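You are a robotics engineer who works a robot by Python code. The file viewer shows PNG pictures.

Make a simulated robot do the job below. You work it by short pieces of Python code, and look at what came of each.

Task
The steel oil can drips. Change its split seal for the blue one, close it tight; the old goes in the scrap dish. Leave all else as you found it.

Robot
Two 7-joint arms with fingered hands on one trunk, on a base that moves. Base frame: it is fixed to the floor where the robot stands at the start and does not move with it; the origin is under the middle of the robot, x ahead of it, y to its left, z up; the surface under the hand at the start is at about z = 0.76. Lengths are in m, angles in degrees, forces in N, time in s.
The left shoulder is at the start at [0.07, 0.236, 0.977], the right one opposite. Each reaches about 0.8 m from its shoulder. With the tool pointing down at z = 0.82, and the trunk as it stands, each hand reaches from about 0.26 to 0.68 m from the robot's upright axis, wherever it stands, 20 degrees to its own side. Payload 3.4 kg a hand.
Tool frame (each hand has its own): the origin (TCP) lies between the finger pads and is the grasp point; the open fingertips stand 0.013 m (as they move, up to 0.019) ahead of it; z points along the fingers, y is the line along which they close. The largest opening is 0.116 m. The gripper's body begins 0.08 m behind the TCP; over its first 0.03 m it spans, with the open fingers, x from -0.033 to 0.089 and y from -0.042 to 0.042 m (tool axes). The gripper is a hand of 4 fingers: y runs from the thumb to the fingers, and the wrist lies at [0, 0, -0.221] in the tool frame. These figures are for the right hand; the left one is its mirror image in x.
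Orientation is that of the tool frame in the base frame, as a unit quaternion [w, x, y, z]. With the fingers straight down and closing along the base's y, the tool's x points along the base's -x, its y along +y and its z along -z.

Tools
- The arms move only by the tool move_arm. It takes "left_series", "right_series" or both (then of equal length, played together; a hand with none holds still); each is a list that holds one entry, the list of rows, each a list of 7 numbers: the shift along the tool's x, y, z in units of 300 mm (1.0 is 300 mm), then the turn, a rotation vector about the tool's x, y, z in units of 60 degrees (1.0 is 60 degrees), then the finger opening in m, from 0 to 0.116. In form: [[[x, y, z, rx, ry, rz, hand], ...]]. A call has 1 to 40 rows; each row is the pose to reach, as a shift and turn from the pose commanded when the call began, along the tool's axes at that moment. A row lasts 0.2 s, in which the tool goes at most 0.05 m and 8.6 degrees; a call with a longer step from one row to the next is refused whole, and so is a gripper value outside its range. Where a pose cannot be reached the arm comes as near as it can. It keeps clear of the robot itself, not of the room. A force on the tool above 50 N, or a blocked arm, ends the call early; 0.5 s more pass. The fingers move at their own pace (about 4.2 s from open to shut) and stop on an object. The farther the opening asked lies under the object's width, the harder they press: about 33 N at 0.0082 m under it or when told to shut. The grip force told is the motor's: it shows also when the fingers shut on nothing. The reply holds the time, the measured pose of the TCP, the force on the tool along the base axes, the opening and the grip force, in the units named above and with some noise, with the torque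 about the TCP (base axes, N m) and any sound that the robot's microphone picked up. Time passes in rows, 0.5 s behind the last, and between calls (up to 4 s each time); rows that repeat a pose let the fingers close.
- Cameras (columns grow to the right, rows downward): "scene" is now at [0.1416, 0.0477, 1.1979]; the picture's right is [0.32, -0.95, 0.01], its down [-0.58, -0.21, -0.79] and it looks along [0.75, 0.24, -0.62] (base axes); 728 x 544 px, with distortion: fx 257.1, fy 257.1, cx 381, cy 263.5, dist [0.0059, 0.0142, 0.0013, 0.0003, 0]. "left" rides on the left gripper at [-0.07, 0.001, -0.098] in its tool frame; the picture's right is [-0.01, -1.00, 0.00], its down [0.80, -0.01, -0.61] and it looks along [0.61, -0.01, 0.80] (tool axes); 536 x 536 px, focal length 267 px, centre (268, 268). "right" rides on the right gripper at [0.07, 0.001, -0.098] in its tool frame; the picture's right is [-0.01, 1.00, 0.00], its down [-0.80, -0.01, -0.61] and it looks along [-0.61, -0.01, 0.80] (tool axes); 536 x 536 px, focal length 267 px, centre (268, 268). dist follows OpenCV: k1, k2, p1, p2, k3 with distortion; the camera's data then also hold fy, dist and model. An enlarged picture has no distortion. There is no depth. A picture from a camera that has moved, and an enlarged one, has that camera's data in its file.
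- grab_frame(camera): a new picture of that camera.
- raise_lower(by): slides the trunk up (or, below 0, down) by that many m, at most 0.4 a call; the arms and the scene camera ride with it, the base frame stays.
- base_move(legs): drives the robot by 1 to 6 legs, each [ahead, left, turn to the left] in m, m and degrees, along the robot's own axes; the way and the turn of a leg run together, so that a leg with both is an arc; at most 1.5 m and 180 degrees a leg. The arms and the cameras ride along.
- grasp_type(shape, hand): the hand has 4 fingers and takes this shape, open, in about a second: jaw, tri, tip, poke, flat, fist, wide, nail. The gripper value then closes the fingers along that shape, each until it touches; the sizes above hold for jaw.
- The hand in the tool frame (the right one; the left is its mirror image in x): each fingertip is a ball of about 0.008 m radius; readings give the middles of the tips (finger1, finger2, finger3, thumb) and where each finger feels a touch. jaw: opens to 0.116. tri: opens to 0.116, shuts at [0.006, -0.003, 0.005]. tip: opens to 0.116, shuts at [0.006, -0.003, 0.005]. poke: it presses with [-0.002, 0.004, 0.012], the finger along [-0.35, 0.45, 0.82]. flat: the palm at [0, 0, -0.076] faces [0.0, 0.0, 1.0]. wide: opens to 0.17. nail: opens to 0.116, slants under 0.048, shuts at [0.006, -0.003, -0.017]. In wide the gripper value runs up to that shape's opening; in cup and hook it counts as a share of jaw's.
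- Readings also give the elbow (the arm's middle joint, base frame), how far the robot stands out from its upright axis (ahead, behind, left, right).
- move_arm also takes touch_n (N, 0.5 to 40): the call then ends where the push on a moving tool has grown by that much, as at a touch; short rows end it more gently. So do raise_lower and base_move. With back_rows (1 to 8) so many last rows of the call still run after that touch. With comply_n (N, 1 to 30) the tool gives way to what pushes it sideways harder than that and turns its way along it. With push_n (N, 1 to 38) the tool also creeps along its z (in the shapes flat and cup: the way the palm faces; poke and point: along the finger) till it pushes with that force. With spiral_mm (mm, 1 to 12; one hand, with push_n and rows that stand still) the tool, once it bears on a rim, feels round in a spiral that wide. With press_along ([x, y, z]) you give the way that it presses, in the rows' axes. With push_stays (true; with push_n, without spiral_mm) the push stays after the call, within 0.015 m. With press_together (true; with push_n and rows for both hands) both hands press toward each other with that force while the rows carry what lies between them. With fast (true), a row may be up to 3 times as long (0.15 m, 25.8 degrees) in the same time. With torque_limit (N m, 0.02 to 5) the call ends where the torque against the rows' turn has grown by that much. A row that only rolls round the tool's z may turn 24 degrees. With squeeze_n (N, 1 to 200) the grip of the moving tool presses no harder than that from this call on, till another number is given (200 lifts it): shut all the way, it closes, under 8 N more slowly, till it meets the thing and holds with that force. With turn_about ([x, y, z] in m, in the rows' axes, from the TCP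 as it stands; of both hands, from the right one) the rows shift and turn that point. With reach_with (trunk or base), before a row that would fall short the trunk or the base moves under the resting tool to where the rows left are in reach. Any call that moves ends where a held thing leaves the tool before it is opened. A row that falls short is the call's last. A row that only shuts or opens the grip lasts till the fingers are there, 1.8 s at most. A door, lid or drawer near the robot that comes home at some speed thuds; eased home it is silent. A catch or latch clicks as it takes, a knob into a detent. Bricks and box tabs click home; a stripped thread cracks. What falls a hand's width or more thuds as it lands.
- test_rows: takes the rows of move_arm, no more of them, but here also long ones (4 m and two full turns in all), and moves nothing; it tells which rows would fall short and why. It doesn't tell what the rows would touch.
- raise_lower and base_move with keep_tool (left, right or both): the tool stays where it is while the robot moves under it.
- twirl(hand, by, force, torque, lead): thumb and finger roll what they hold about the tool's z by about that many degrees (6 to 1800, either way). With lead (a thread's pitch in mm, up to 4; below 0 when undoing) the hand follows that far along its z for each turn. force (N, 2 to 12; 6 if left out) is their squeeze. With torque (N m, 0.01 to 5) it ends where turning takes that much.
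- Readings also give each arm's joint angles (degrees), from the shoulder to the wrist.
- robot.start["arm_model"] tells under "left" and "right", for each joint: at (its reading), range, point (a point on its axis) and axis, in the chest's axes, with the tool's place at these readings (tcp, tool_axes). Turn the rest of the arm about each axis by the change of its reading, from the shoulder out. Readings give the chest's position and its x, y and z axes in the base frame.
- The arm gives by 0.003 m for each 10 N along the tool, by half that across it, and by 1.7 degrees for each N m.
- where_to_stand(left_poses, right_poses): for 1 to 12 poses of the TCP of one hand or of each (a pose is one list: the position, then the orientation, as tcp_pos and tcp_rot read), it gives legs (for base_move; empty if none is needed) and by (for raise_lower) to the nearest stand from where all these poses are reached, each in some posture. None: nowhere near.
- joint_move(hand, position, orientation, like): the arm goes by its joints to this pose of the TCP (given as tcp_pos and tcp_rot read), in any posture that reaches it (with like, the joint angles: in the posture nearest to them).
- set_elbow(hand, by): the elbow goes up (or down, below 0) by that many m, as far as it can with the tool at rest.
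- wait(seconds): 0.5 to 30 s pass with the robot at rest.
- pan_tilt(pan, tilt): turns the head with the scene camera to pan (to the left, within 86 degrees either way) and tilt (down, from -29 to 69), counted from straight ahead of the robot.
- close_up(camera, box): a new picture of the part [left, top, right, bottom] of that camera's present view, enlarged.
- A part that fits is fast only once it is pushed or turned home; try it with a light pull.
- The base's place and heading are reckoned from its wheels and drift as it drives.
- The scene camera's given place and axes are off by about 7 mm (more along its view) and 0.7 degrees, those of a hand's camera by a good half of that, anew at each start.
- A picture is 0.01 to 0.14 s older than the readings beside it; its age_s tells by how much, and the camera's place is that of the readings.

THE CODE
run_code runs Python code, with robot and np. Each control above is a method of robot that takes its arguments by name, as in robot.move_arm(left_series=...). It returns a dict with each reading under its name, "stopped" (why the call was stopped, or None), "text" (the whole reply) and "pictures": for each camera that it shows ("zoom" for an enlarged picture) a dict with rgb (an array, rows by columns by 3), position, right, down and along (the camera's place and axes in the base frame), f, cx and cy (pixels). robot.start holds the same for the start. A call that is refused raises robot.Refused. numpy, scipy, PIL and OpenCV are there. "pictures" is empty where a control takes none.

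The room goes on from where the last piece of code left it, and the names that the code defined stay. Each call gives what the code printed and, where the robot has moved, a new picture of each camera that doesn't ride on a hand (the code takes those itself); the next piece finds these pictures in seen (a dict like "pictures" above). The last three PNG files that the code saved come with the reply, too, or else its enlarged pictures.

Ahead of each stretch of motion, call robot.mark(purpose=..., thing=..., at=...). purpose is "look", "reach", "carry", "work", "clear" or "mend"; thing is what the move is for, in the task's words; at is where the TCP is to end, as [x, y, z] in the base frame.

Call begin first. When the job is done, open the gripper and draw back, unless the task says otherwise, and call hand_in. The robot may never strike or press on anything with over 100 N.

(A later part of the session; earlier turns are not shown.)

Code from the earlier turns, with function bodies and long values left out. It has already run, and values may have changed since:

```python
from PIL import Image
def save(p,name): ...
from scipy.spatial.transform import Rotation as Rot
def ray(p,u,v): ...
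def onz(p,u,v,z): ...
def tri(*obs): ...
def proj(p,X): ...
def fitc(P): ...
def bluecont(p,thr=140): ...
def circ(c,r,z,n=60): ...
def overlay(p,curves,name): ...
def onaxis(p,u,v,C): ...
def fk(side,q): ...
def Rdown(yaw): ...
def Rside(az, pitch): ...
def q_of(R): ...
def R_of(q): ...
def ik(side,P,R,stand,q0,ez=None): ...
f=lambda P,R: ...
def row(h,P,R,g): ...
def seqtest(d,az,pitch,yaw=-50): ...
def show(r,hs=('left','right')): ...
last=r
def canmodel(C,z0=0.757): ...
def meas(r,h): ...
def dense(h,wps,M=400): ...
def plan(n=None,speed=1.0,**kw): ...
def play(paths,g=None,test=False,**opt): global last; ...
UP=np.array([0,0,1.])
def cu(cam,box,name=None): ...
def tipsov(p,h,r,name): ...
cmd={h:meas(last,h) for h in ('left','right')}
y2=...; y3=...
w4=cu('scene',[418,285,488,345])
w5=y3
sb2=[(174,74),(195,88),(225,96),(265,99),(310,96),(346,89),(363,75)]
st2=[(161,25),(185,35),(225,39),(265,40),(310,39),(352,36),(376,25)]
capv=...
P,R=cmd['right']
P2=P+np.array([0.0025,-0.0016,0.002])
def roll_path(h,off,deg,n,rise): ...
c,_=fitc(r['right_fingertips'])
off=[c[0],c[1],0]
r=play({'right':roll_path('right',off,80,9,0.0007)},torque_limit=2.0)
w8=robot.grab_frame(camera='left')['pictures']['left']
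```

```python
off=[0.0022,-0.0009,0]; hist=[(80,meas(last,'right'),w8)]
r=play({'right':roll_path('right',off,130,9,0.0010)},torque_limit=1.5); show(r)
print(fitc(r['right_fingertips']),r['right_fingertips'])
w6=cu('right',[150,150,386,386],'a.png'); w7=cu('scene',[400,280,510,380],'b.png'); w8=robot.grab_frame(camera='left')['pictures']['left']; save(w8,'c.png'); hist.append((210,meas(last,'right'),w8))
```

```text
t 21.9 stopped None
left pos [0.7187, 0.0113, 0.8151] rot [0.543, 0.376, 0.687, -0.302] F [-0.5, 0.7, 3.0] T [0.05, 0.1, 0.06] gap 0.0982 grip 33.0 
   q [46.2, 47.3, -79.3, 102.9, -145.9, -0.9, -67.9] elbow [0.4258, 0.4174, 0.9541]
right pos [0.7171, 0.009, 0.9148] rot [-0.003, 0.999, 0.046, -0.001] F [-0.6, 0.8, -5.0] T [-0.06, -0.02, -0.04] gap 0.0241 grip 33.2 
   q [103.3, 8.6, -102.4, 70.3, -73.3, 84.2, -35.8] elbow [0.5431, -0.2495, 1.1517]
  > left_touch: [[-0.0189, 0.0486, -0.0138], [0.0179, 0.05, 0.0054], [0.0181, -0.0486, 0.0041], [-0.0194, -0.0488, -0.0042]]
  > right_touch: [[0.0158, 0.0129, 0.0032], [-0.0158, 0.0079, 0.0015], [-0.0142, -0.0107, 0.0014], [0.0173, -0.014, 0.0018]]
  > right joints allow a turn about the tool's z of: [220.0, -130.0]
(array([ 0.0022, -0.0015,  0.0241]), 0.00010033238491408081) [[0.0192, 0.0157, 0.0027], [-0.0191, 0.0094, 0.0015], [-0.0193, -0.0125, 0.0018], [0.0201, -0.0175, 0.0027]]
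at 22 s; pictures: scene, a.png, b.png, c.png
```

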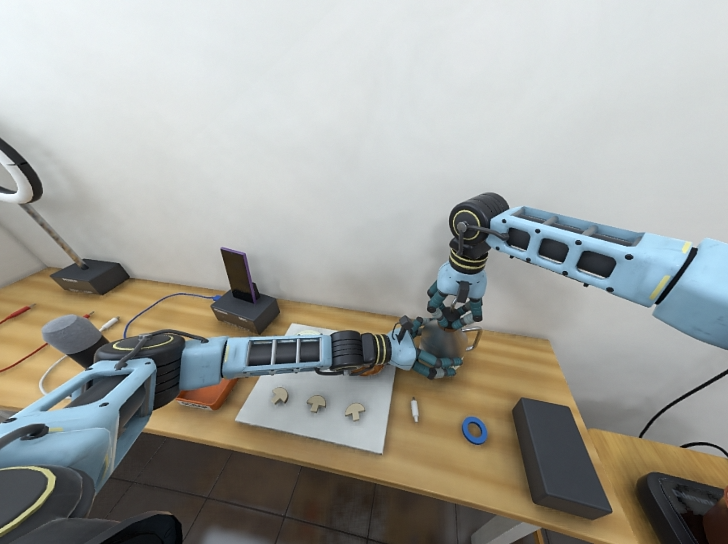

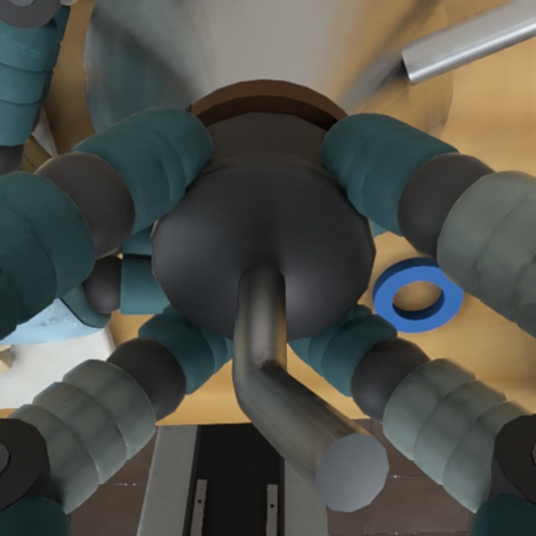

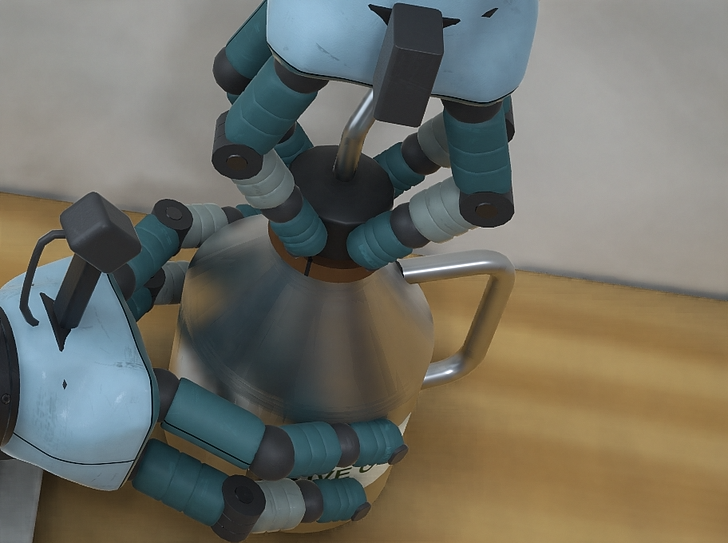

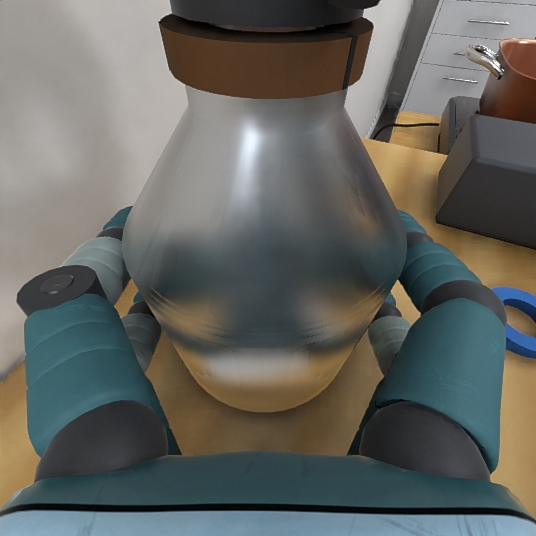

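```python
r=play({'right':roll_path('right',off,124,9,0.0010)},torque_limit=1.5); show(r)
print(fitc(r['right_fingertips']),r['right_fingertips'])
w6=cu('right',[150,150,386,386],'a.png'); w7=cu('scene',[400,280,510,380],'b.png'); w8=robot.grab_frame(camera='left')['pictures']['left']; save(w8,'c.png'); hist.append((334,meas(last,'right'),w8))
```

```text
t 24.4 stopped None
left pos [0.7185, 0.0113, 0.8151] rot [0.545, 0.376, 0.686, -0.301] F [-0.3, -0.5, 3.6] T [0.07, -0.06, 0.05] gap 0.0982 grip 33.0 
   q [46.0, 47.2, -79.1, 102.8, -146.0, -1.0, -68.1] elbow [0.4277, 0.4154, 0.9546]
right pos [0.7208, 0.0107, 0.9169] rot [-0.003, 0.429, 0.903, 0.002] F [0.0, -1.3, -5.6] T [-0.04, -0.06, -0.05] gap 0.0242 grip 32.8 
   q [98.6, 8.6, -95.6, 68.7, -79.8, 88.4, -159.8] elbow [0.5472, -0.2496, 1.1327]
  > left_touch: [[-0.0182, 0.0489, -0.0142], [0.0184, 0.05, 0.0047], [0.018, -0.049, 0.0046], [-0.0195, -0.0488, -0.0049]]
  > right_touch: [[0.0163, 0.0126, 0.0029], [-0.0142, 0.0081, 0.0007], [-0.0139, -0.0111, 0.002], [0.0155, -0.0148, 0.0029]]
  > right joints allow a turn about the tool's z of: [340.0, -10.0]
(array([ 0.0018, -0.001 ,  0.0241]), 2.5324630569900606e-05) [[0.0192, 0.0157, 0.0027], [-0.0188, 0.0113, 0.0015], [-0.0193, -0.0125, 0.0018], [0.0192, -0.0176, 0.0037]]
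at 24 s; pictures: scene, a.png, b.png, c.png
```

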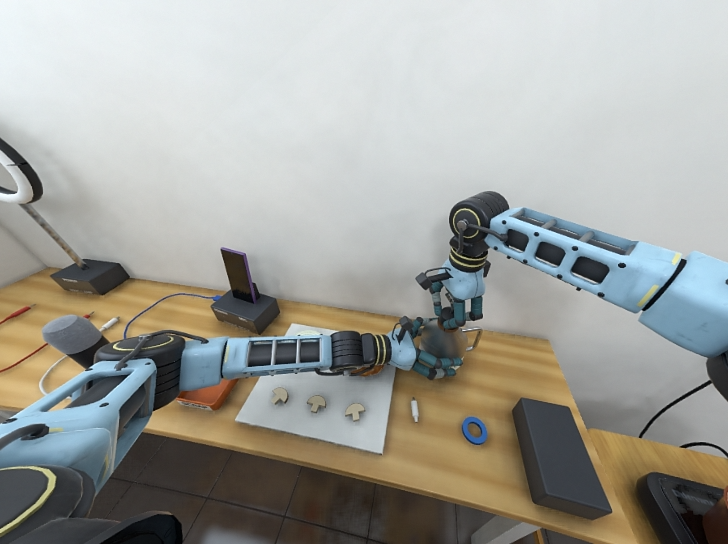

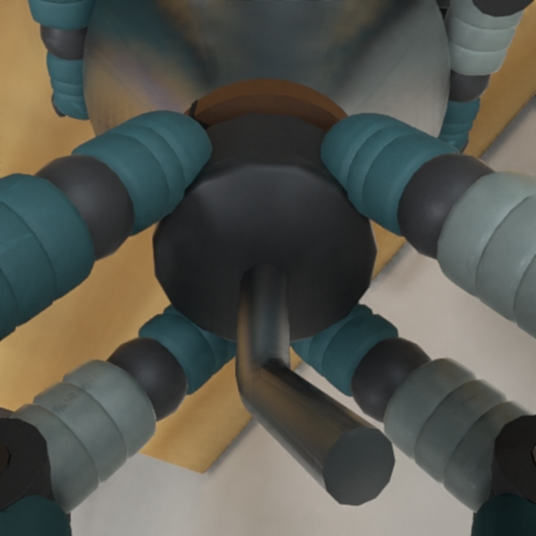

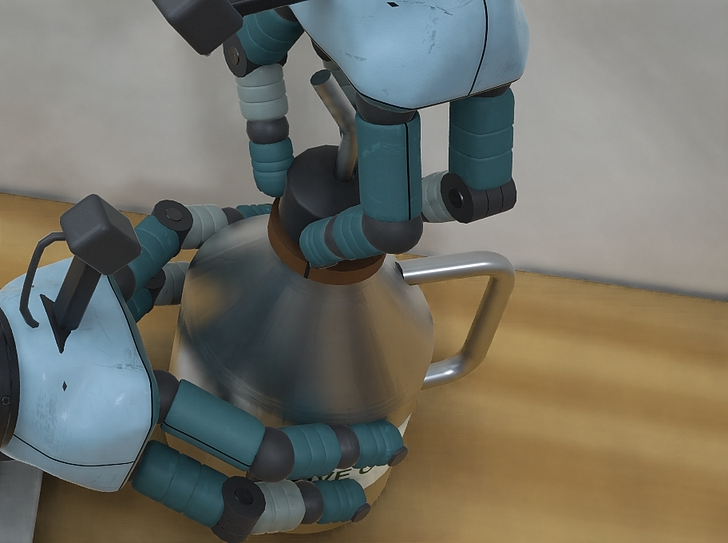

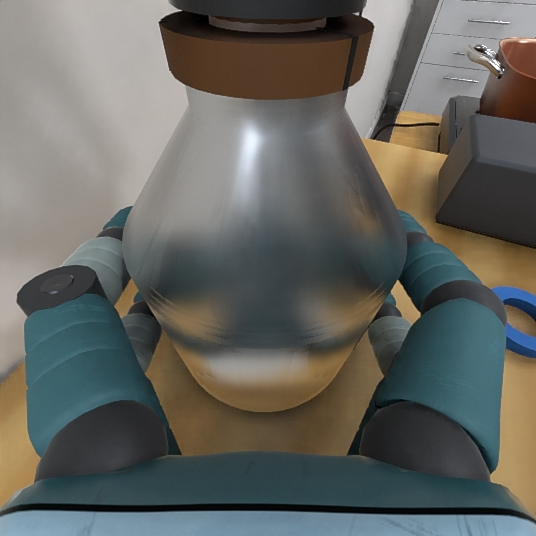

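```python
robot.mark(purpose='work',thing='cap of the oil can',at=[0.719,0.011,0.917])
r=play({'right':[cmd['right']]},g={'right':0.042}); show(r,['right']); print(r['right_fingertips'])
if r['right_finger_gap']>0.038:
    P,R=cmd['right']; c=P+R@np.array([0.002,-0.001,0])-0.0005*UP
    pth=roll_path('right',[0,0,0],-300,14,0); pth=[(P+(c-P)*min(1,(i+1)/3),Rr) for i,(_,Rr) in enumerate(pth)]
    r=play({'right':pth}); show(r)
    if r['stopped'] is None:
        r=play({'right':[cmd['right']]*2},g={'right':0.0},squeeze_n=22); show(r,['right'])
        print(fitc(r['right_fingertips']),r['right_fingertips'])
w6=cu('right',[150,150,386,386],'a.png'); w7=cu('scene',[400,280,510,380],'b.png'); w8=robot.grab_frame(camera='left')['pictures']['left']; save(w8,'c.png')
```

```text
t 26.8 stopped None
right pos [0.721, 0.0111, 0.9142] rot [-0.002, 0.429, 0.903, 0.003] F [-0.3, -0.5, 0.6] T [-0.01, 0.01, -0.01] gap 0.0427 grip 0.0 
   q [98.5, 8.6, -95.6, 68.7, -79.9, 88.3, -159.7] elbow [0.5472, -0.2496, 1.1327]
  > left_mean force: [1.08, 0.88, 1.59]
  > left_touch: [[-0.019, 0.0489, -0.0141], [0.0184, 0.0503, 0.0051], [0.0186, -0.0491, 0.0043], [-0.0193, -0.0493, -0.0048]]
  > right_mean force: [0.55, -0.61, -0.95]
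  > right joints allow a turn about the tool's z of: [340.0, -10.0]
[[0.0186, 0.0286, 0.0039], [-0.019, 0.0285, 0.0037], [-0.0191, -0.0289, 0.0047], [0.0178, -0.0294, 0.0049]]
t 30.3 stopped None
left pos [0.7168, 0.0117, 0.8152] rot [0.544, 0.377, 0.687, -0.301] F [1.6, 0.1, 1.3] T [0.11, 0.0, -0.03] gap 0.0982 grip 32.5 
   q [46.5, 47.2, -79.7, 102.6, -145.9, -1.2, -67.9] elbow [0.4286, 0.4142, 0.9579]
right pos [0.7188, 0.0112, 0.9179] rot [0.0, -0.079, 0.997, 0.002] F [0.6, -0.7, 0.3] T [-0.01, 0.02, 0.0] gap 0.0427 grip 0.1 
   q [112.2, 5.0, -115.9, 69.3, -59.5, 76.8, 136.6] elbow [0.5341, -0.2353, 1.1856]
  > left_touch: [[-0.0196, 0.0484, -0.0142], [0.0179, 0.0503, 0.0057], [0.0181, -0.0492, 0.0042], [-0.0187, -0.0501, -0.005]]
  > right joints allow a turn about the tool's z of: [40.0, -310.0]
t 32.8 stopped None
right pos [0.7186, 0.0111, 0.9165] rot [-0.001, -0.079, 0.997, 0.001] F [-0.7, -1.9, -0.5] T [-0.04, -0.04, -0.02] gap 0.0195 grip 16.8 
   q [112.2, 4.9, -115.9, 69.3, -59.6, 76.8, 136.6] elbow [0.5341, -0.2353, 1.1856]
  > left_mean force: [0.88, 1.01, 0.55]
  > left_touch: [[-0.0193, 0.0487, -0.0146], [0.0182, 0.0496, 0.0053], [0.0179, -0.0489, 0.004], [-0.0193, -0.0491, -0.0047]]
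  > right_mean force: [-0.04, -0.82, 0.12]
  > right_touch: [[0.0158, 0.0131, 0.0042], [-0.0151, 0.0146, 0.0023], [-0.0158, -0.0117, 0.0037], [0.0145, -0.0111, 0.0032]]
  > right joints allow a turn about the tool's z of: [40.0, -310.0]
(array([-0.0004,  0.0009,  0.0247]), 0.00013707579770837506) [[0.019, 0.0165, 0.0042], [-0.0186, 0.0174, 0.0044], [-0.0189, -0.0157, 0.0036], [0.0185, -0.0149, 0.003]]
at 33 s; pictures: scene, a.png, b.png, c.png
```

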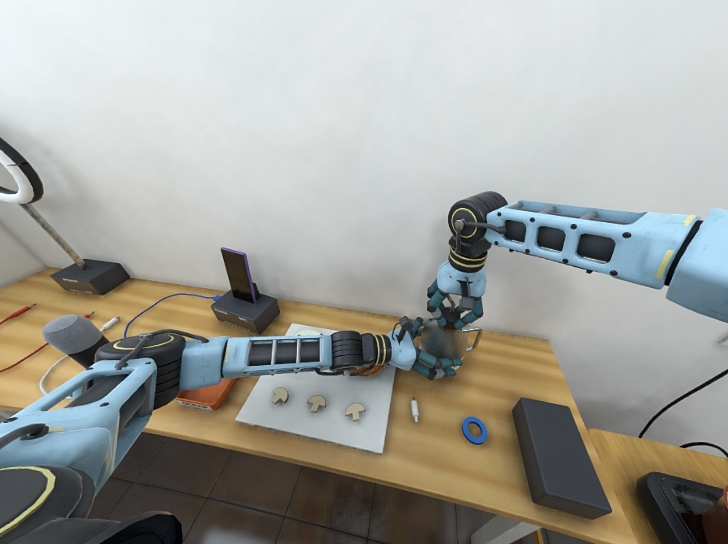

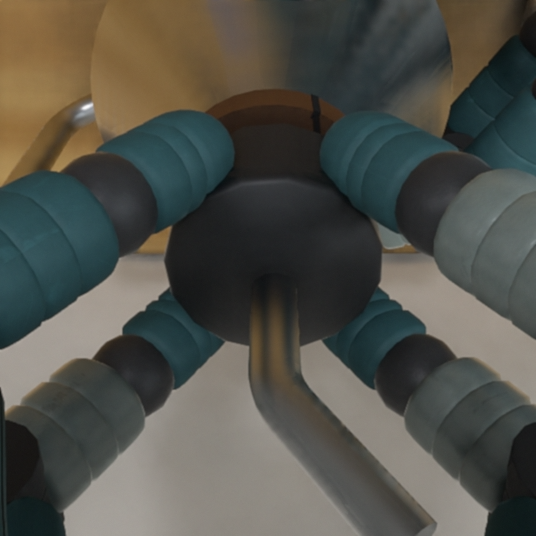

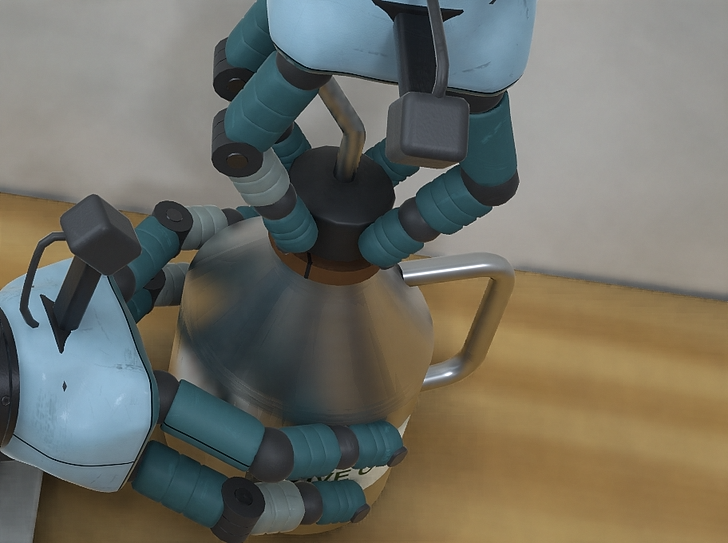

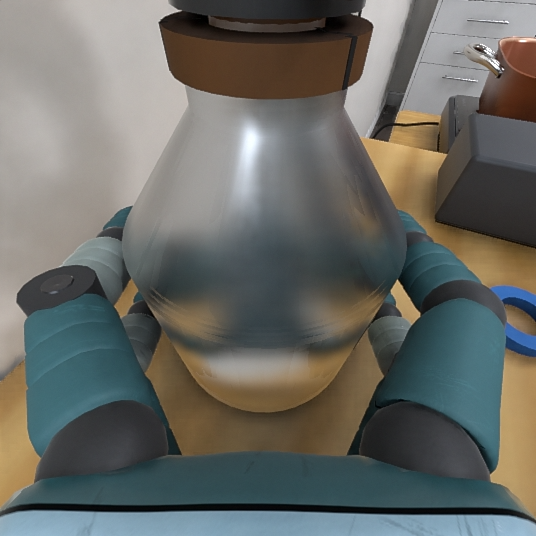

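```python
off=[-0.0004,0.0008,0]; tot=334; grip2=(meas(last,'right'),cmd['right'])
for k,(dg,rise) in enumerate([(120,0.0022),(110,0.0011),(70,0.0007)]):
    r=play({'right':roll_path('right',off,dg,8,rise)},torque_limit=1.2); tot+=dg; print(tot); show(r)
    w8=robot.grab_frame(camera='left'); print('F again',w8.get('right_ft_force')); w8=w8['pictures']['left']; hist.append((tot,meas(last,'right'),w8))
    if r['stopped'] or r['right_ft_force'][2]>-2.2 or r['right_ft_force'][2]<-9: break
print(fitc(r['right_fingertips']),r['right_fingertips'])
w6=cu('right',[150,150,386,386],'a.png'); w7=cu('scene',[400,280,510,380],'b.png');  save(w8,'c.png')
```

```text
454
t 35.1 stopped None
left pos [0.7171, 0.0118, 0.8154] rot [0.544, 0.375, 0.687, -0.302] F [1.7, 0.5, 1.7] T [0.03, 0.08, 0.07] gap 0.0982 grip 33.4 
   q [46.3, 47.2, -79.4, 102.7, -145.9, -1.1, -67.9] elbow [0.428, 0.4162, 0.954]
right pos [0.7204, 0.0124, 0.9181] rot [-0.002, 0.903, -0.429, -0.001] F [-1.4, -1.3, -2.4] T [0.01, 0.08, -0.03] gap 0.0189 grip 21.9 
   q [105.2, 7.0, -105.2, 68.4, -70.4, 83.2, 18.9] elbow [0.5421, -0.243, 1.1575]
  > left_touch: [[-0.0192, 0.049, -0.0139], [0.0183, 0.0503, 0.005], [0.0182, -0.0488, 0.0043], [-0.0196, -0.0491, -0.005]]
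  > right_touch: [[0.0165, 0.0123, 0.0039], [-0.0146, 0.014, 0.003], [-0.0152, -0.0118, 0.0042], [0.0158, -0.0112, 0.0029]]
  > right joints allow a turn about the tool's z of: [160.0, -190.0]
F again None
564
t 37.4 stopped None
left pos [0.717, 0.012, 0.8154] rot [0.545, 0.375, 0.686, -0.302] F [1.1, 2.9, 2.3] T [-0.02, 0.11, 0.04] gap 0.098 grip 32.6 
   q [46.2, 47.2, -79.4, 102.7, -145.9, -1.2, -67.9] elbow [0.428, 0.4162, 0.954]
right pos [0.719, 0.0131, 0.9191] rot [-0.003, 0.869, 0.494, 0.0] F [-1.8, -3.0, -2.1] T [-0.09, 0.01, -0.08] gap 0.0188 grip 22.2 
   q [100.0, 8.1, -97.0, 68.7, -78.1, 87.9, -89.6] elbow [0.5454, -0.2461, 1.1377]
  > left_touch: [[-0.0191, 0.0492, -0.0139], [0.0176, 0.0491, 0.0044], [0.0183, -0.0489, 0.004], [-0.0189, -0.0496, -0.0052]]
  > right_touch: [[0.0151, 0.0128, 0.0029], [-0.0149, 0.0141, 0.0031], [-0.0154, -0.0118, 0.0037], [0.0147, -0.011, 0.0037]]
  > right joints allow a turn about the tool's z of: [270.0, -80.0]
F again None
(array([-0.0005,  0.0007,  0.0246]), 1.383057443620848e-05) [[0.019, 0.0158, 0.0047], [-0.0186, 0.0174, 0.0044], [-0.0189, -0.0157, 0.0036], [0.0188, -0.0146, 0.004]]
at 37 s; pictures: scene, a.png, b.png, c.png
```

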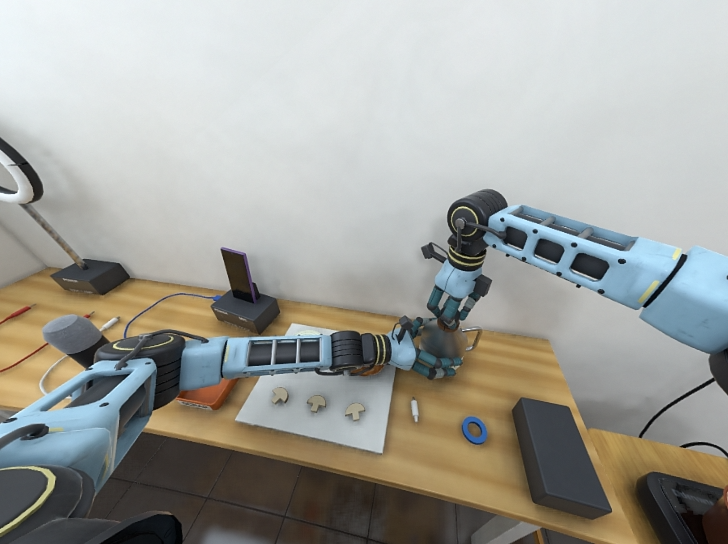

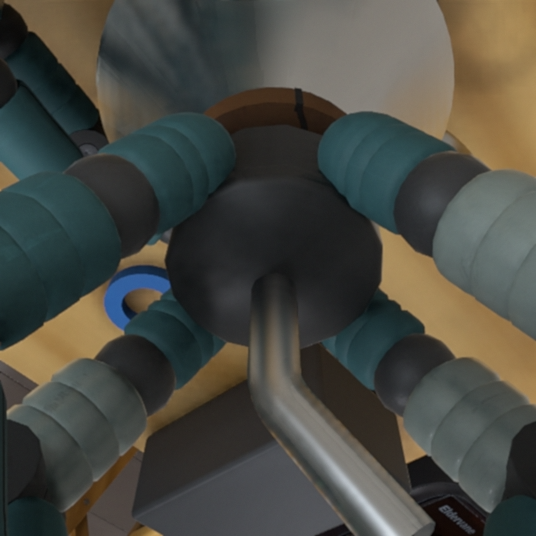

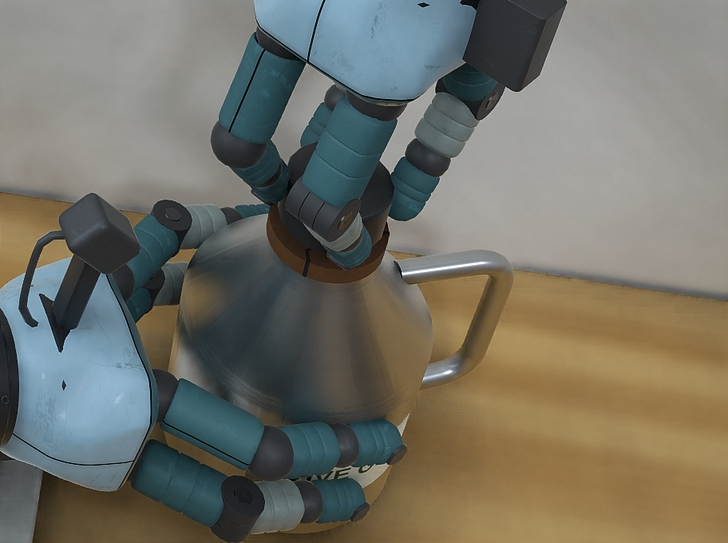

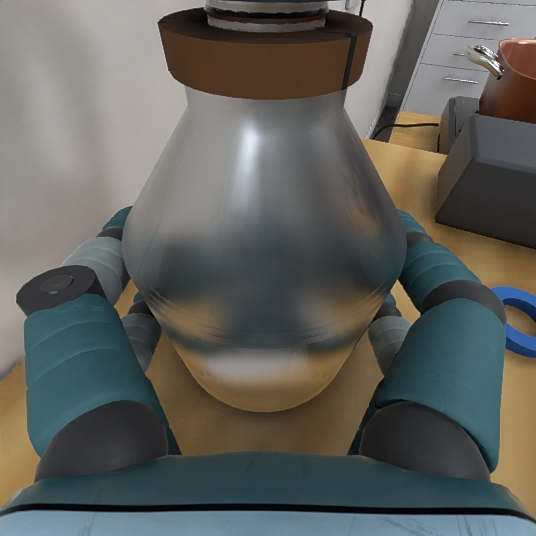

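```python
pth=roll_path('right',off,70,6,0.0022); pth=[(P+np.array([-0.0004,-0.0008,0])*(i+1)/6,R) for i,(P,R) in enumerate(pth)]; pth+= [pth[-1]]*2
r=play({'right':pth},torque_limit=1.2); tot+=70; show(r)
w8=robot.grab_frame(camera='left')['pictures']['left']; hist.append((tot,meas(last,'right'),w8))
print(fitc(r['right_fingertips']),r['right_fingertips'])
w6=cu('right',[150,150,386,386],'a.png'); w7=cu('scene',[400,280,510,380],'b.png')
Image.fromarray(np.vstack([h[2]['rgb'][0:60,140:400] for h in hist])).resize((260*3,60*3*len(hist)),Image.BICUBIC).save('c.png')
```

```text
t 39.7 stopped None
left pos [0.7172, 0.0118, 0.8153] rot [0.543, 0.377, 0.686, -0.302] F [1.7, 0.7, 1.1] T [0.06, 0.0, 0.04] gap 0.0983 grip 32.6 
   q [46.2, 47.3, -79.2, 102.9, -145.9, -0.9, -67.9] elbow [0.431, 0.416, 0.9549]
right pos [0.718, 0.0114, 0.9209] rot [-0.001, 0.429, 0.903, 0.001] F [-0.5, 0.4, -8.0] T [-0.07, 0.03, 0.0] gap 0.0188 grip 21.7 
   q [98.8, 8.6, -94.9, 69.1, -80.0, 89.3, -159.1] elbow [0.5446, -0.2499, 1.1347]
  > left_mean force: [0.45, 0.23, 1.41]
  > left_touch: [[-0.019, 0.049, -0.0142], [0.0183, 0.0503, 0.0051], [0.0186, -0.0496, 0.004], [-0.0188, -0.0486, -0.0053]]
  > right_mean force: [-0.49, 0.01, -8.72]
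  > right_touch: [[0.0159, 0.0128, 0.0027], [-0.015, 0.0141, 0.0035], [-0.0162, -0.013, 0.0038], [0.0151, -0.0114, 0.0025]]
  > right joints allow a turn about the tool's z of: [340.0, -10.0]
(array([-0.0005,  0.0007,  0.0246]), 1.383057443620848e-05) [[0.019, 0.0158, 0.0047], [-0.0186, 0.0174, 0.0044], [-0.0189, -0.0157, 0.0036], [0.0188, -0.0146, 0.004]]
at 40 s; pictures: scene, a.png, b.png, c.png
```

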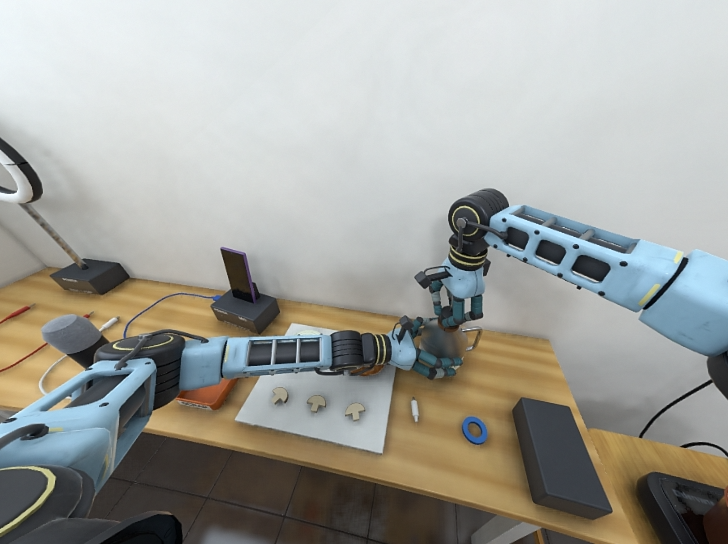

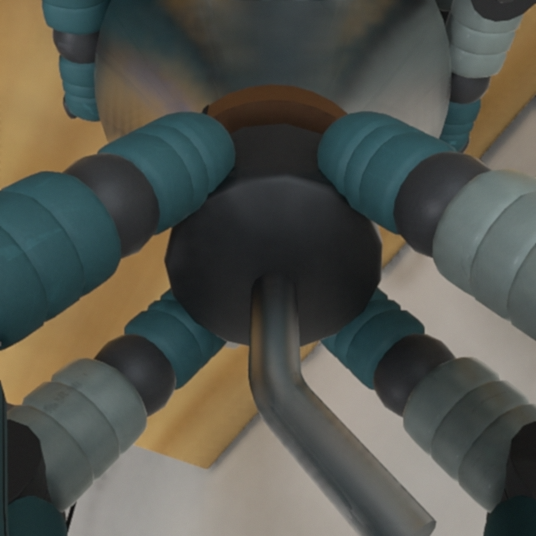

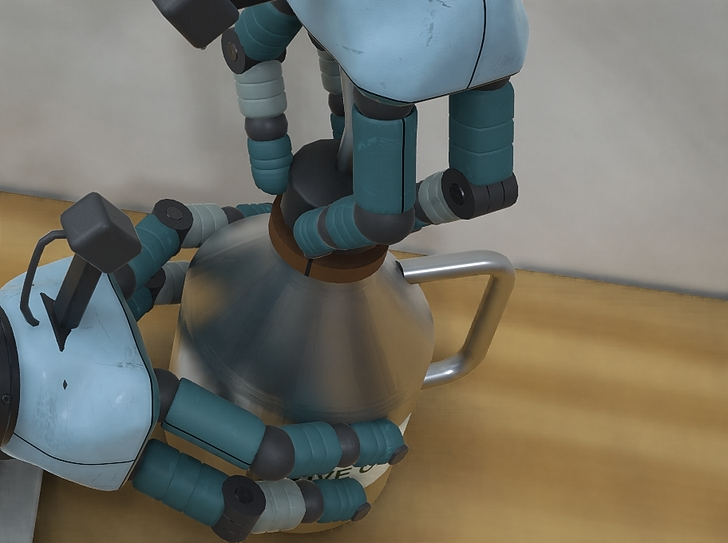

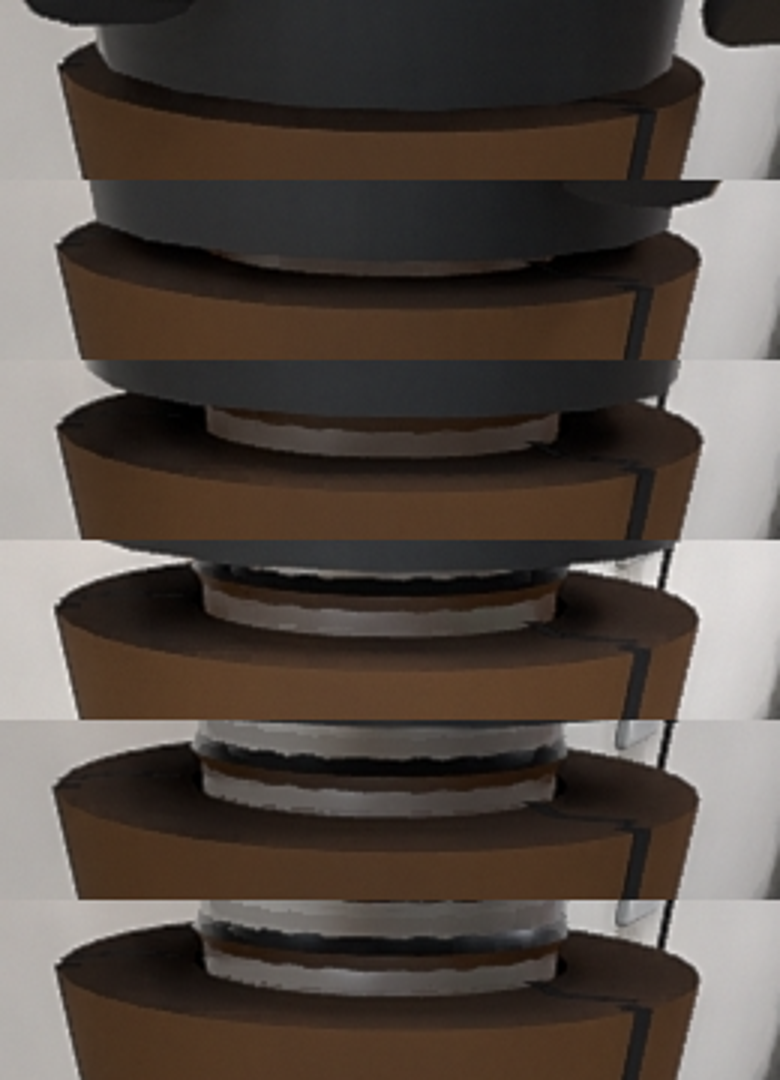

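```python
P,R=cmd['right']
r=play({'right':[(P-0.0022*UP,R)]*2},g={'right':0.040}); show(r,['right'])
if r['right_finger_gap']>0.036:
    P,R=cmd['right']; c=P+R@np.array([-0.0005,0.0007,0])
    pth=roll_path('right',[0,0,0],-300,14,0); pth=[(P+(c-P)*min(1,(i+1)/3),Rr) for i,(_,Rr) in enumerate(pth)]
    r=play({'right':pth+[pth[-1]]*2},g={'right':[0.040]*14+[0.0]*2},squeeze_n=22); show(r,['right'])
    c,_=fitc(r['right_fingertips']); print(c,r['right_fingertips'])
    if r['stopped'] is None and c[2]<0.0262:
        off=[c[0],c[1],0]; grip3=(meas(last,'right'),cmd['right'])
        pth=roll_path('right',off,120,8,0.0028); pth+=[pth[-1]]*2
        r=play({'right':pth},torque_limit=1.2); tot+=120; print(tot); show(r)
w8=robot.grab_frame(camera='left')['pictures']['left']; hist.append((tot,meas(last,'right'),w8))
w6=cu('right',[150,150,386,386],'a.png'); w7=cu('scene',[400,280,510,380],'b.png');  save(w8,'c.png')
```

```text
t 41.2 stopped None
right pos [0.7183, 0.0113, 0.9213] rot [-0.002, 0.429, 0.903, 0.002] F [-0.7, 0.1, 0.0] T [-0.02, 0.0, -0.01] gap 0.0422 grip 0.0 
   q [98.9, 8.6, -94.8, 69.1, -79.9, 89.3, -159.2] elbow [0.5446, -0.2499, 1.1347]
  > left_touch: [[-0.0194, 0.0492, -0.0137], [0.0178, 0.0499, 0.0045], [0.0176, -0.0497, 0.0037], [-0.0199, -0.0493, -0.0051]]
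  > right joints allow a turn about the tool's z of: [340.0, -10.0]
t 46.9 stopped None
right pos [0.7198, 0.01, 0.919] rot [0.002, -0.079, 0.997, 0.002] F [0.0, -1.2, 0.5] T [-0.01, -0.02, -0.06] gap 0.0209 grip 16.7 
   q [112.5, 5.1, -116.0, 69.7, -59.4, 76.6, 136.6] elbow [0.5307, -0.2356, 1.19]
  > left_mean force: [0.88, 0.77, 1.29]
  > left_touch: [[-0.0193, 0.049, -0.0136], [0.0191, 0.051, 0.0049], [0.018, -0.049, 0.004], [-0.0184, -0.0492, -0.0054]]
  > right_mean force: [0.22, -0.54, 0.24]
  > right_touch: [[0.0155, 0.0119, 0.0039], [-0.015, 0.0138, 0.0034], [-0.0146, -0.0119, 0.0044], [0.0146, -0.0116, 0.0031]]
  > right joints allow a turn about the tool's z of: [40.0, -310.0]
[-0.0002  0.0004  0.0249] [[0.0197, 0.0159, 0.0038], [-0.0185, 0.0168, 0.0036], [-0.019, -0.0164, 0.004], [0.0193, -0.0147, 0.0033]]
754
t 49.3 stopped None
left pos [0.717, 0.0118, 0.8153] rot [0.543, 0.377, 0.688, -0.301] F [1.7, 0.2, 2.2] T [0.06, 0.12, 0.05] gap 0.0982 grip 32.9 
   q [46.3, 47.2, -79.5, 102.7, -145.9, -1.0, -67.9] elbow [0.4253, 0.4173, 0.9555]
right pos [0.7189, 0.0124, 0.9226] rot [-0.001, 0.903, -0.429, 0.0] F [0.0, 0.8, -0.9] T [0.02, -0.03, 0.0] gap 0.0203 grip 22.0 
   q [104.8, 7.7, -103.6, 69.0, -71.6, 84.2, 19.4] elbow [0.54, -0.2435, 1.1595]
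  > left_mean force: [0.98, 0.73, 1.5]
  > left_touch: [[-0.0187, 0.0487, -0.0141], [0.0189, 0.0513, 0.004], [0.018, -0.0493, 0.004], [-0.0184, -0.0491, -0.0052]]
  > right_mean force: [-0.12, -0.26, -0.2]
  > right_touch: [[0.0148, 0.012, 0.004], [-0.0144, 0.0134, 0.0026], [-0.0159, -0.0116, 0.0042], [0.015, -0.0111, 0.0018]]
  > right joints allow a turn about the tool's z of: [160.0, -190.0]
at 49 s; pictures: scene, a.png, b.png, c.png
```

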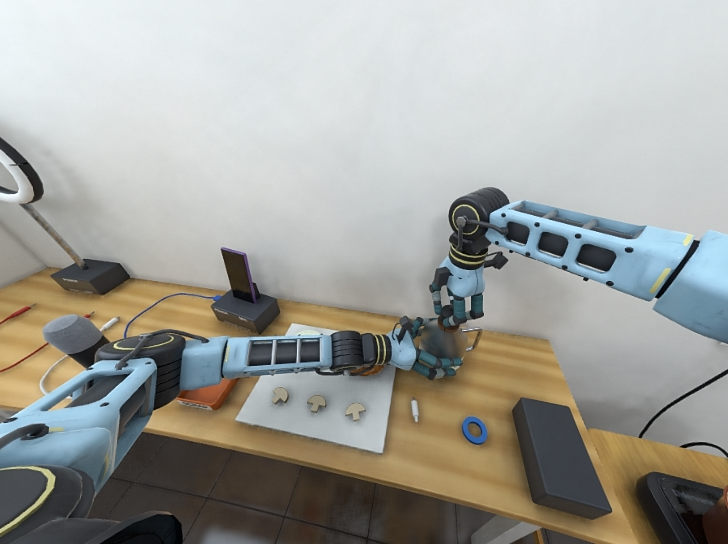

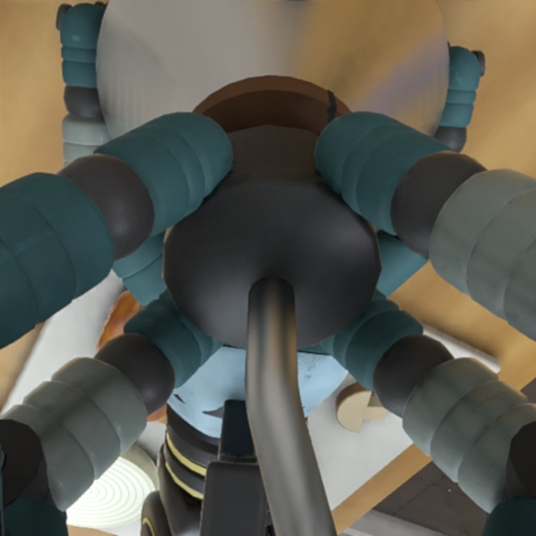

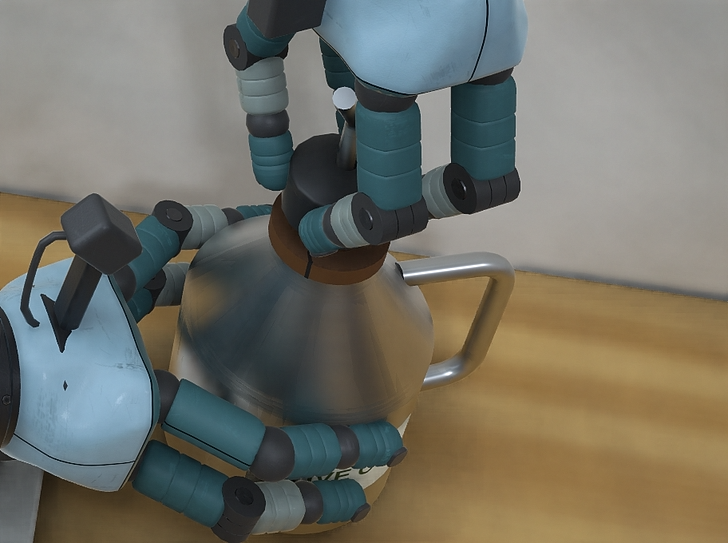

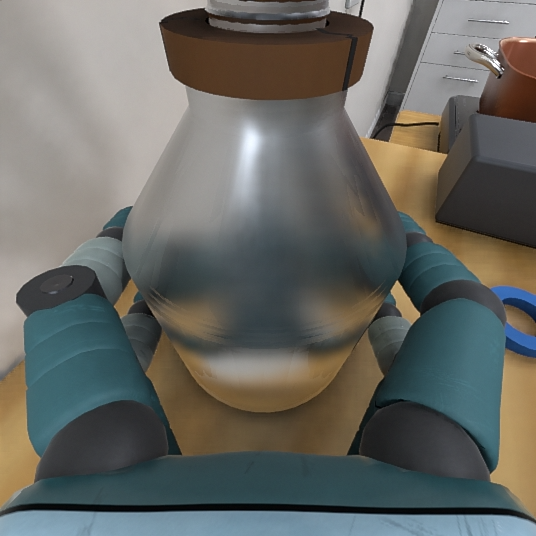

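```python
free_cmd=cmd['right']; free_meas=meas(last,'right'); pic_free_r=w6; pic_free_l=w8; pic_free_s=w7; hold_meas=meas(last,'left'); hold_cmd=cmd['left']
P,R=cmd['right']
robot.mark(purpose='carry',thing='cap of the oil can',at=[0.70,-0.21,0.97])
r=play({'right':[(P+UP*z,R) for z in (0.003,0.008,0.013,0.018,0.023,0.028,0.033)]},touch_n=5); show(r)
w6=cu('right',[150,100,386,336],'a.png'); w7=cu('scene',[418,280,488,345],'b.png')
```

```text
t 52.3 stopped None
left pos [0.7169, 0.0119, 0.8152] rot [0.544, 0.377, 0.686, -0.301] F [1.5, 0.4, 0.0] T [0.08, -0.01, 0.02] gap 0.0982 grip 33.3 
   q [46.3, 47.2, -79.5, 102.7, -146.0, -1.1, -68.0] elbow [0.4253, 0.4173, 0.9555]
right pos [0.7201, 0.0126, 0.9561] rot [-0.001, 0.903, -0.43, 0.0] F [-0.3, 0.1, -0.1] T [-0.03, -0.02, 0.02] gap 0.0206 grip 22.2 
   q [107.4, 7.3, -101.6, 67.1, -70.0, 87.8, 18.6] elbow [0.5399, -0.2431, 1.1719]
  > left_touch: [[-0.0188, 0.0489, -0.0137], [0.0184, 0.0489, 0.0051], [0.0181, -0.0495, 0.0044], [-0.0182, -0.0496, -0.0051]]
  > right_touch: [[0.0159, 0.0115, 0.0025], [-0.0152, 0.0133, 0.0028], [-0.0155, -0.0135, 0.0033], [0.0159, -0.0111, 0.0026]]
  > right joints allow a turn about the tool's z of: [160.0, -190.0]
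at 52 s; pictures: scene, a.png, b.png
```

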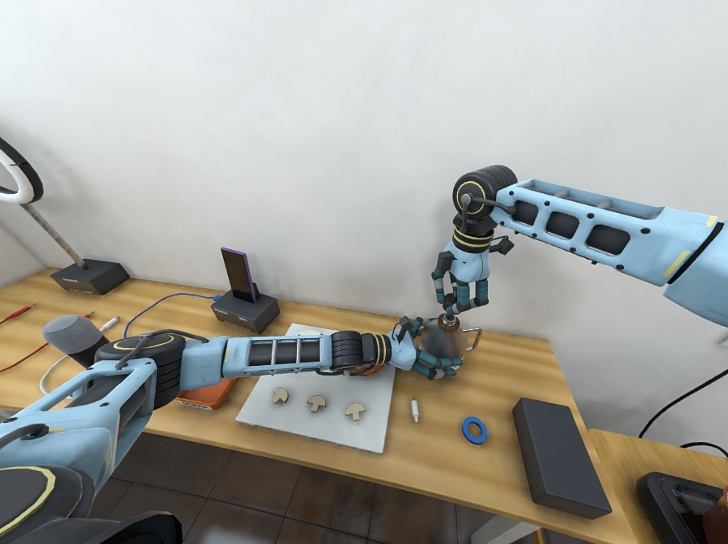

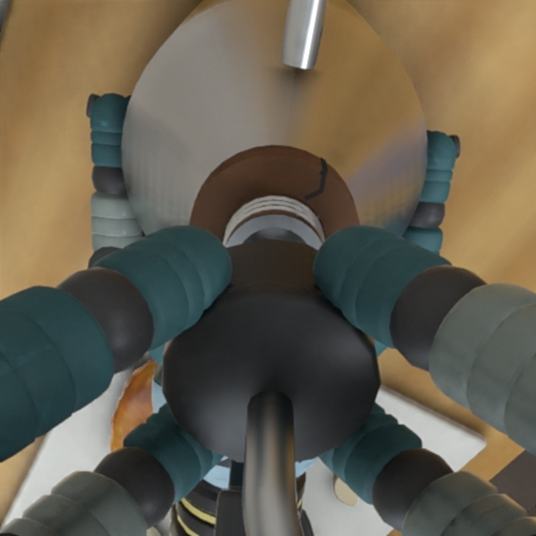

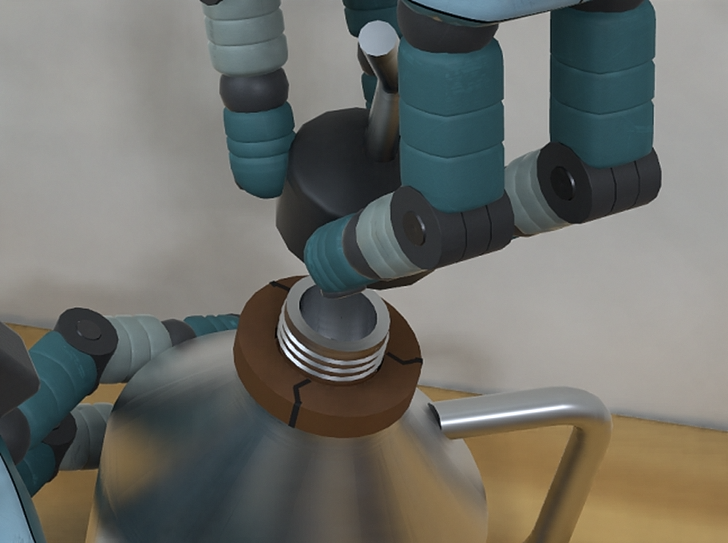

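```python
pic_lift_r=w6; pic_lift_s=w7; lift_cmd=cmd['right']; lift_meas=meas(last,'right')
RD=Rdown(-58)
pr=plan(right=[([0.712,-0.215,0.965],cmd['right'][1])],n=11)['right']
pl=plan(left=[([0.7175,0.012,0.93],RD)],n=16)['left']
pl=[cmd['left']]*6+pl; pr=pr+[pr[-1]]*(len(pl)-len(pr))
gl=[0.116 if P[2]<0.868 else 0.062 for P,_ in pl]
t=play({'left':pl,'right':pr},test=True); print(t)
if 'every row' in t:
    robot.mark(purpose='reach',thing='split seal',at=[0.7175,0.012,0.897])
    r=play({'left':pl,'right':pr},g={'left':gl}); show(r)
    v1=cu('left',[150,100,386,336],'a.png'); v2=cu('scene',[418,285,488,350],'b.png'); print(r['left_fingertips'])
```

```text
every row is in reach
left fingertips at the last pose, as now bent (base frame): [[0.775, 0.026, 0.923], [0.754, 0.057, 0.923], [0.663, 0.0, 0.923], [0.683, -0.032, 0.923]]
right fingertips at the last pose, as now bent (base frame): [[0.714, -0.239, 0.96], [0.689, -0.21, 0.961], [0.714, -0.19, 0.96], [0.736, -0.221, 0.961]]
t 58.4 stopped None
left pos [0.7171, 0.0113, 0.9298] rot [-0.001, 0.483, 0.876, 0.0] F [0.4, -0.1, 0.6] T [-0.01, -0.02, -0.04] gap 0.061 grip 0.2 
   q [102.4, 8.9, -98.6, 69.6, -76.3, 88.8, -88.0] elbow [0.5435, 0.2487, 1.1501]
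right pos [0.7137, -0.2159, 0.963] rot [-0.001, 0.903, -0.43, 0.0] F [0.2, -0.3, -0.5] T [-0.01, -0.04, -0.01] gap 0.0203 grip 21.9 
   q [112.1, 45.3, -105.5, 89.9, -74.1, 90.2, 3.3] elbow [0.475, -0.4113, 1.1683]
  > right_touch: [[0.0158, 0.0116, 0.003], [-0.0152, 0.0132, 0.0034], [-0.016, -0.0137, 0.0032], [0.0149, -0.0124, 0.0031]]
  > left joints allow a turn about the tool's z of: [80.0, -280.0]
  > right joints allow a turn about the tool's z of: [170.0, -170.0]
[[-0.0192, 0.0395, 0.0051], [0.0187, 0.0383, 0.0062], [0.0189, -0.0393, 0.0052], [-0.0185, -0.0384, 0.0043]]
at 58 s; pictures: scene, a.png, b.png
```

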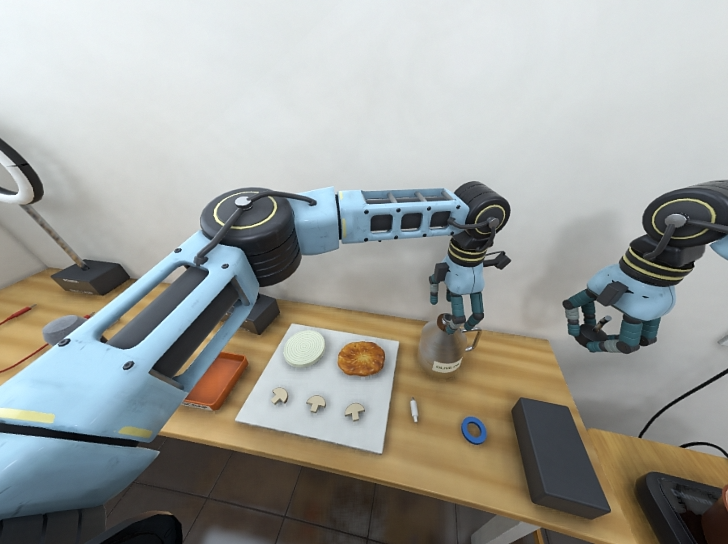

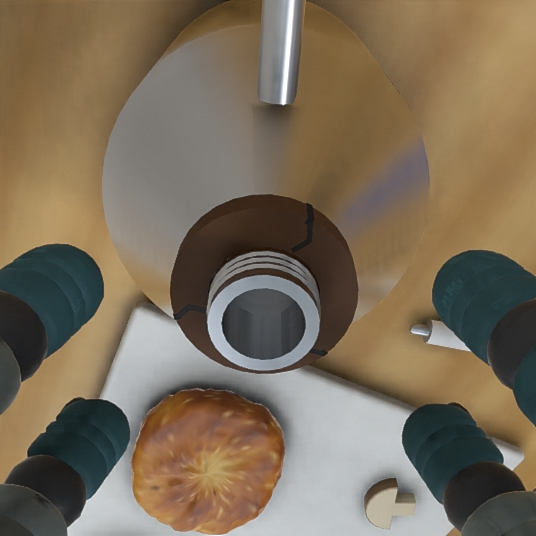

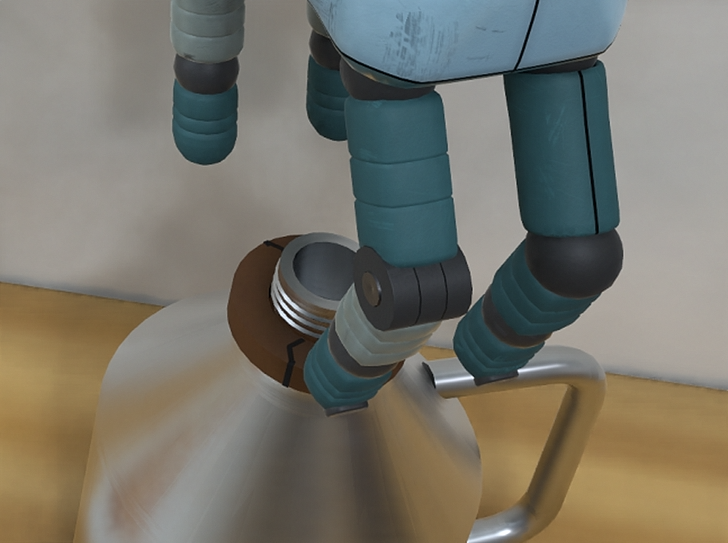

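```python
v3=cu('left',[215,175,315,275],'a.png'); v3_meas=meas(last,'left')
ringtop=[(171,295),(180,256),(205,226),(240,210),(280,209),(310,217),(340,243),(357,290),(350,325),(326,354),(295,370),(263,375),(230,369),(200,352),(176,319)]
necktop=[(207,322),(220,292),(263,275),(305,291),(320,322),(305,356),(263,371),(222,356)]
for z in (0.893,0.895,0.897): print(z,fitc([onz(v1,u,v,z) for u,v in ringtop]))
for z in (0.905,0.907,0.909): print(z,fitc([onz(v1,u,v,z) for u,v in necktop]))
print(tri((v1,326,353),(v2,291,362)),tri((v1,175,318),(v2,266,243)))
print(onz(v2,291,362,0.895),onz(pic_lift_s,298,402,0.895))
tipsov(v1,'left',last,'b.png'); tipsov(v2,'left',last,'c.png')
```

```text
0.893 (array([0.7146, 0.0164, 0.0235]), 0.00020791978948308336)
0.895 (array([0.7152, 0.0155, 0.0232]), 0.0002047908235013986)
0.897 (array([0.7158, 0.0145, 0.0228]), 0.00020166185751970526)
0.905 (array([0.7145, 0.0168, 0.0133]), 4.023522286654779e-05)
0.907 (array([0.7152, 0.0157, 0.0131]), 3.9569627781884454e-05)
0.909 (array([0.7159, 0.0147, 0.0128]), 3.8904032697259273e-05)
(array([0.6942, 0.0196, 0.8977]), [0.0006, 0.0006]) (array([0.7315, 0.0311, 0.8967]), [0.0001, 0.0001])
[0.6969 0.02   0.895 ] [0.6972 0.02   0.895 ]
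at 58 s; pictures: a.png, b.png, c.png
```

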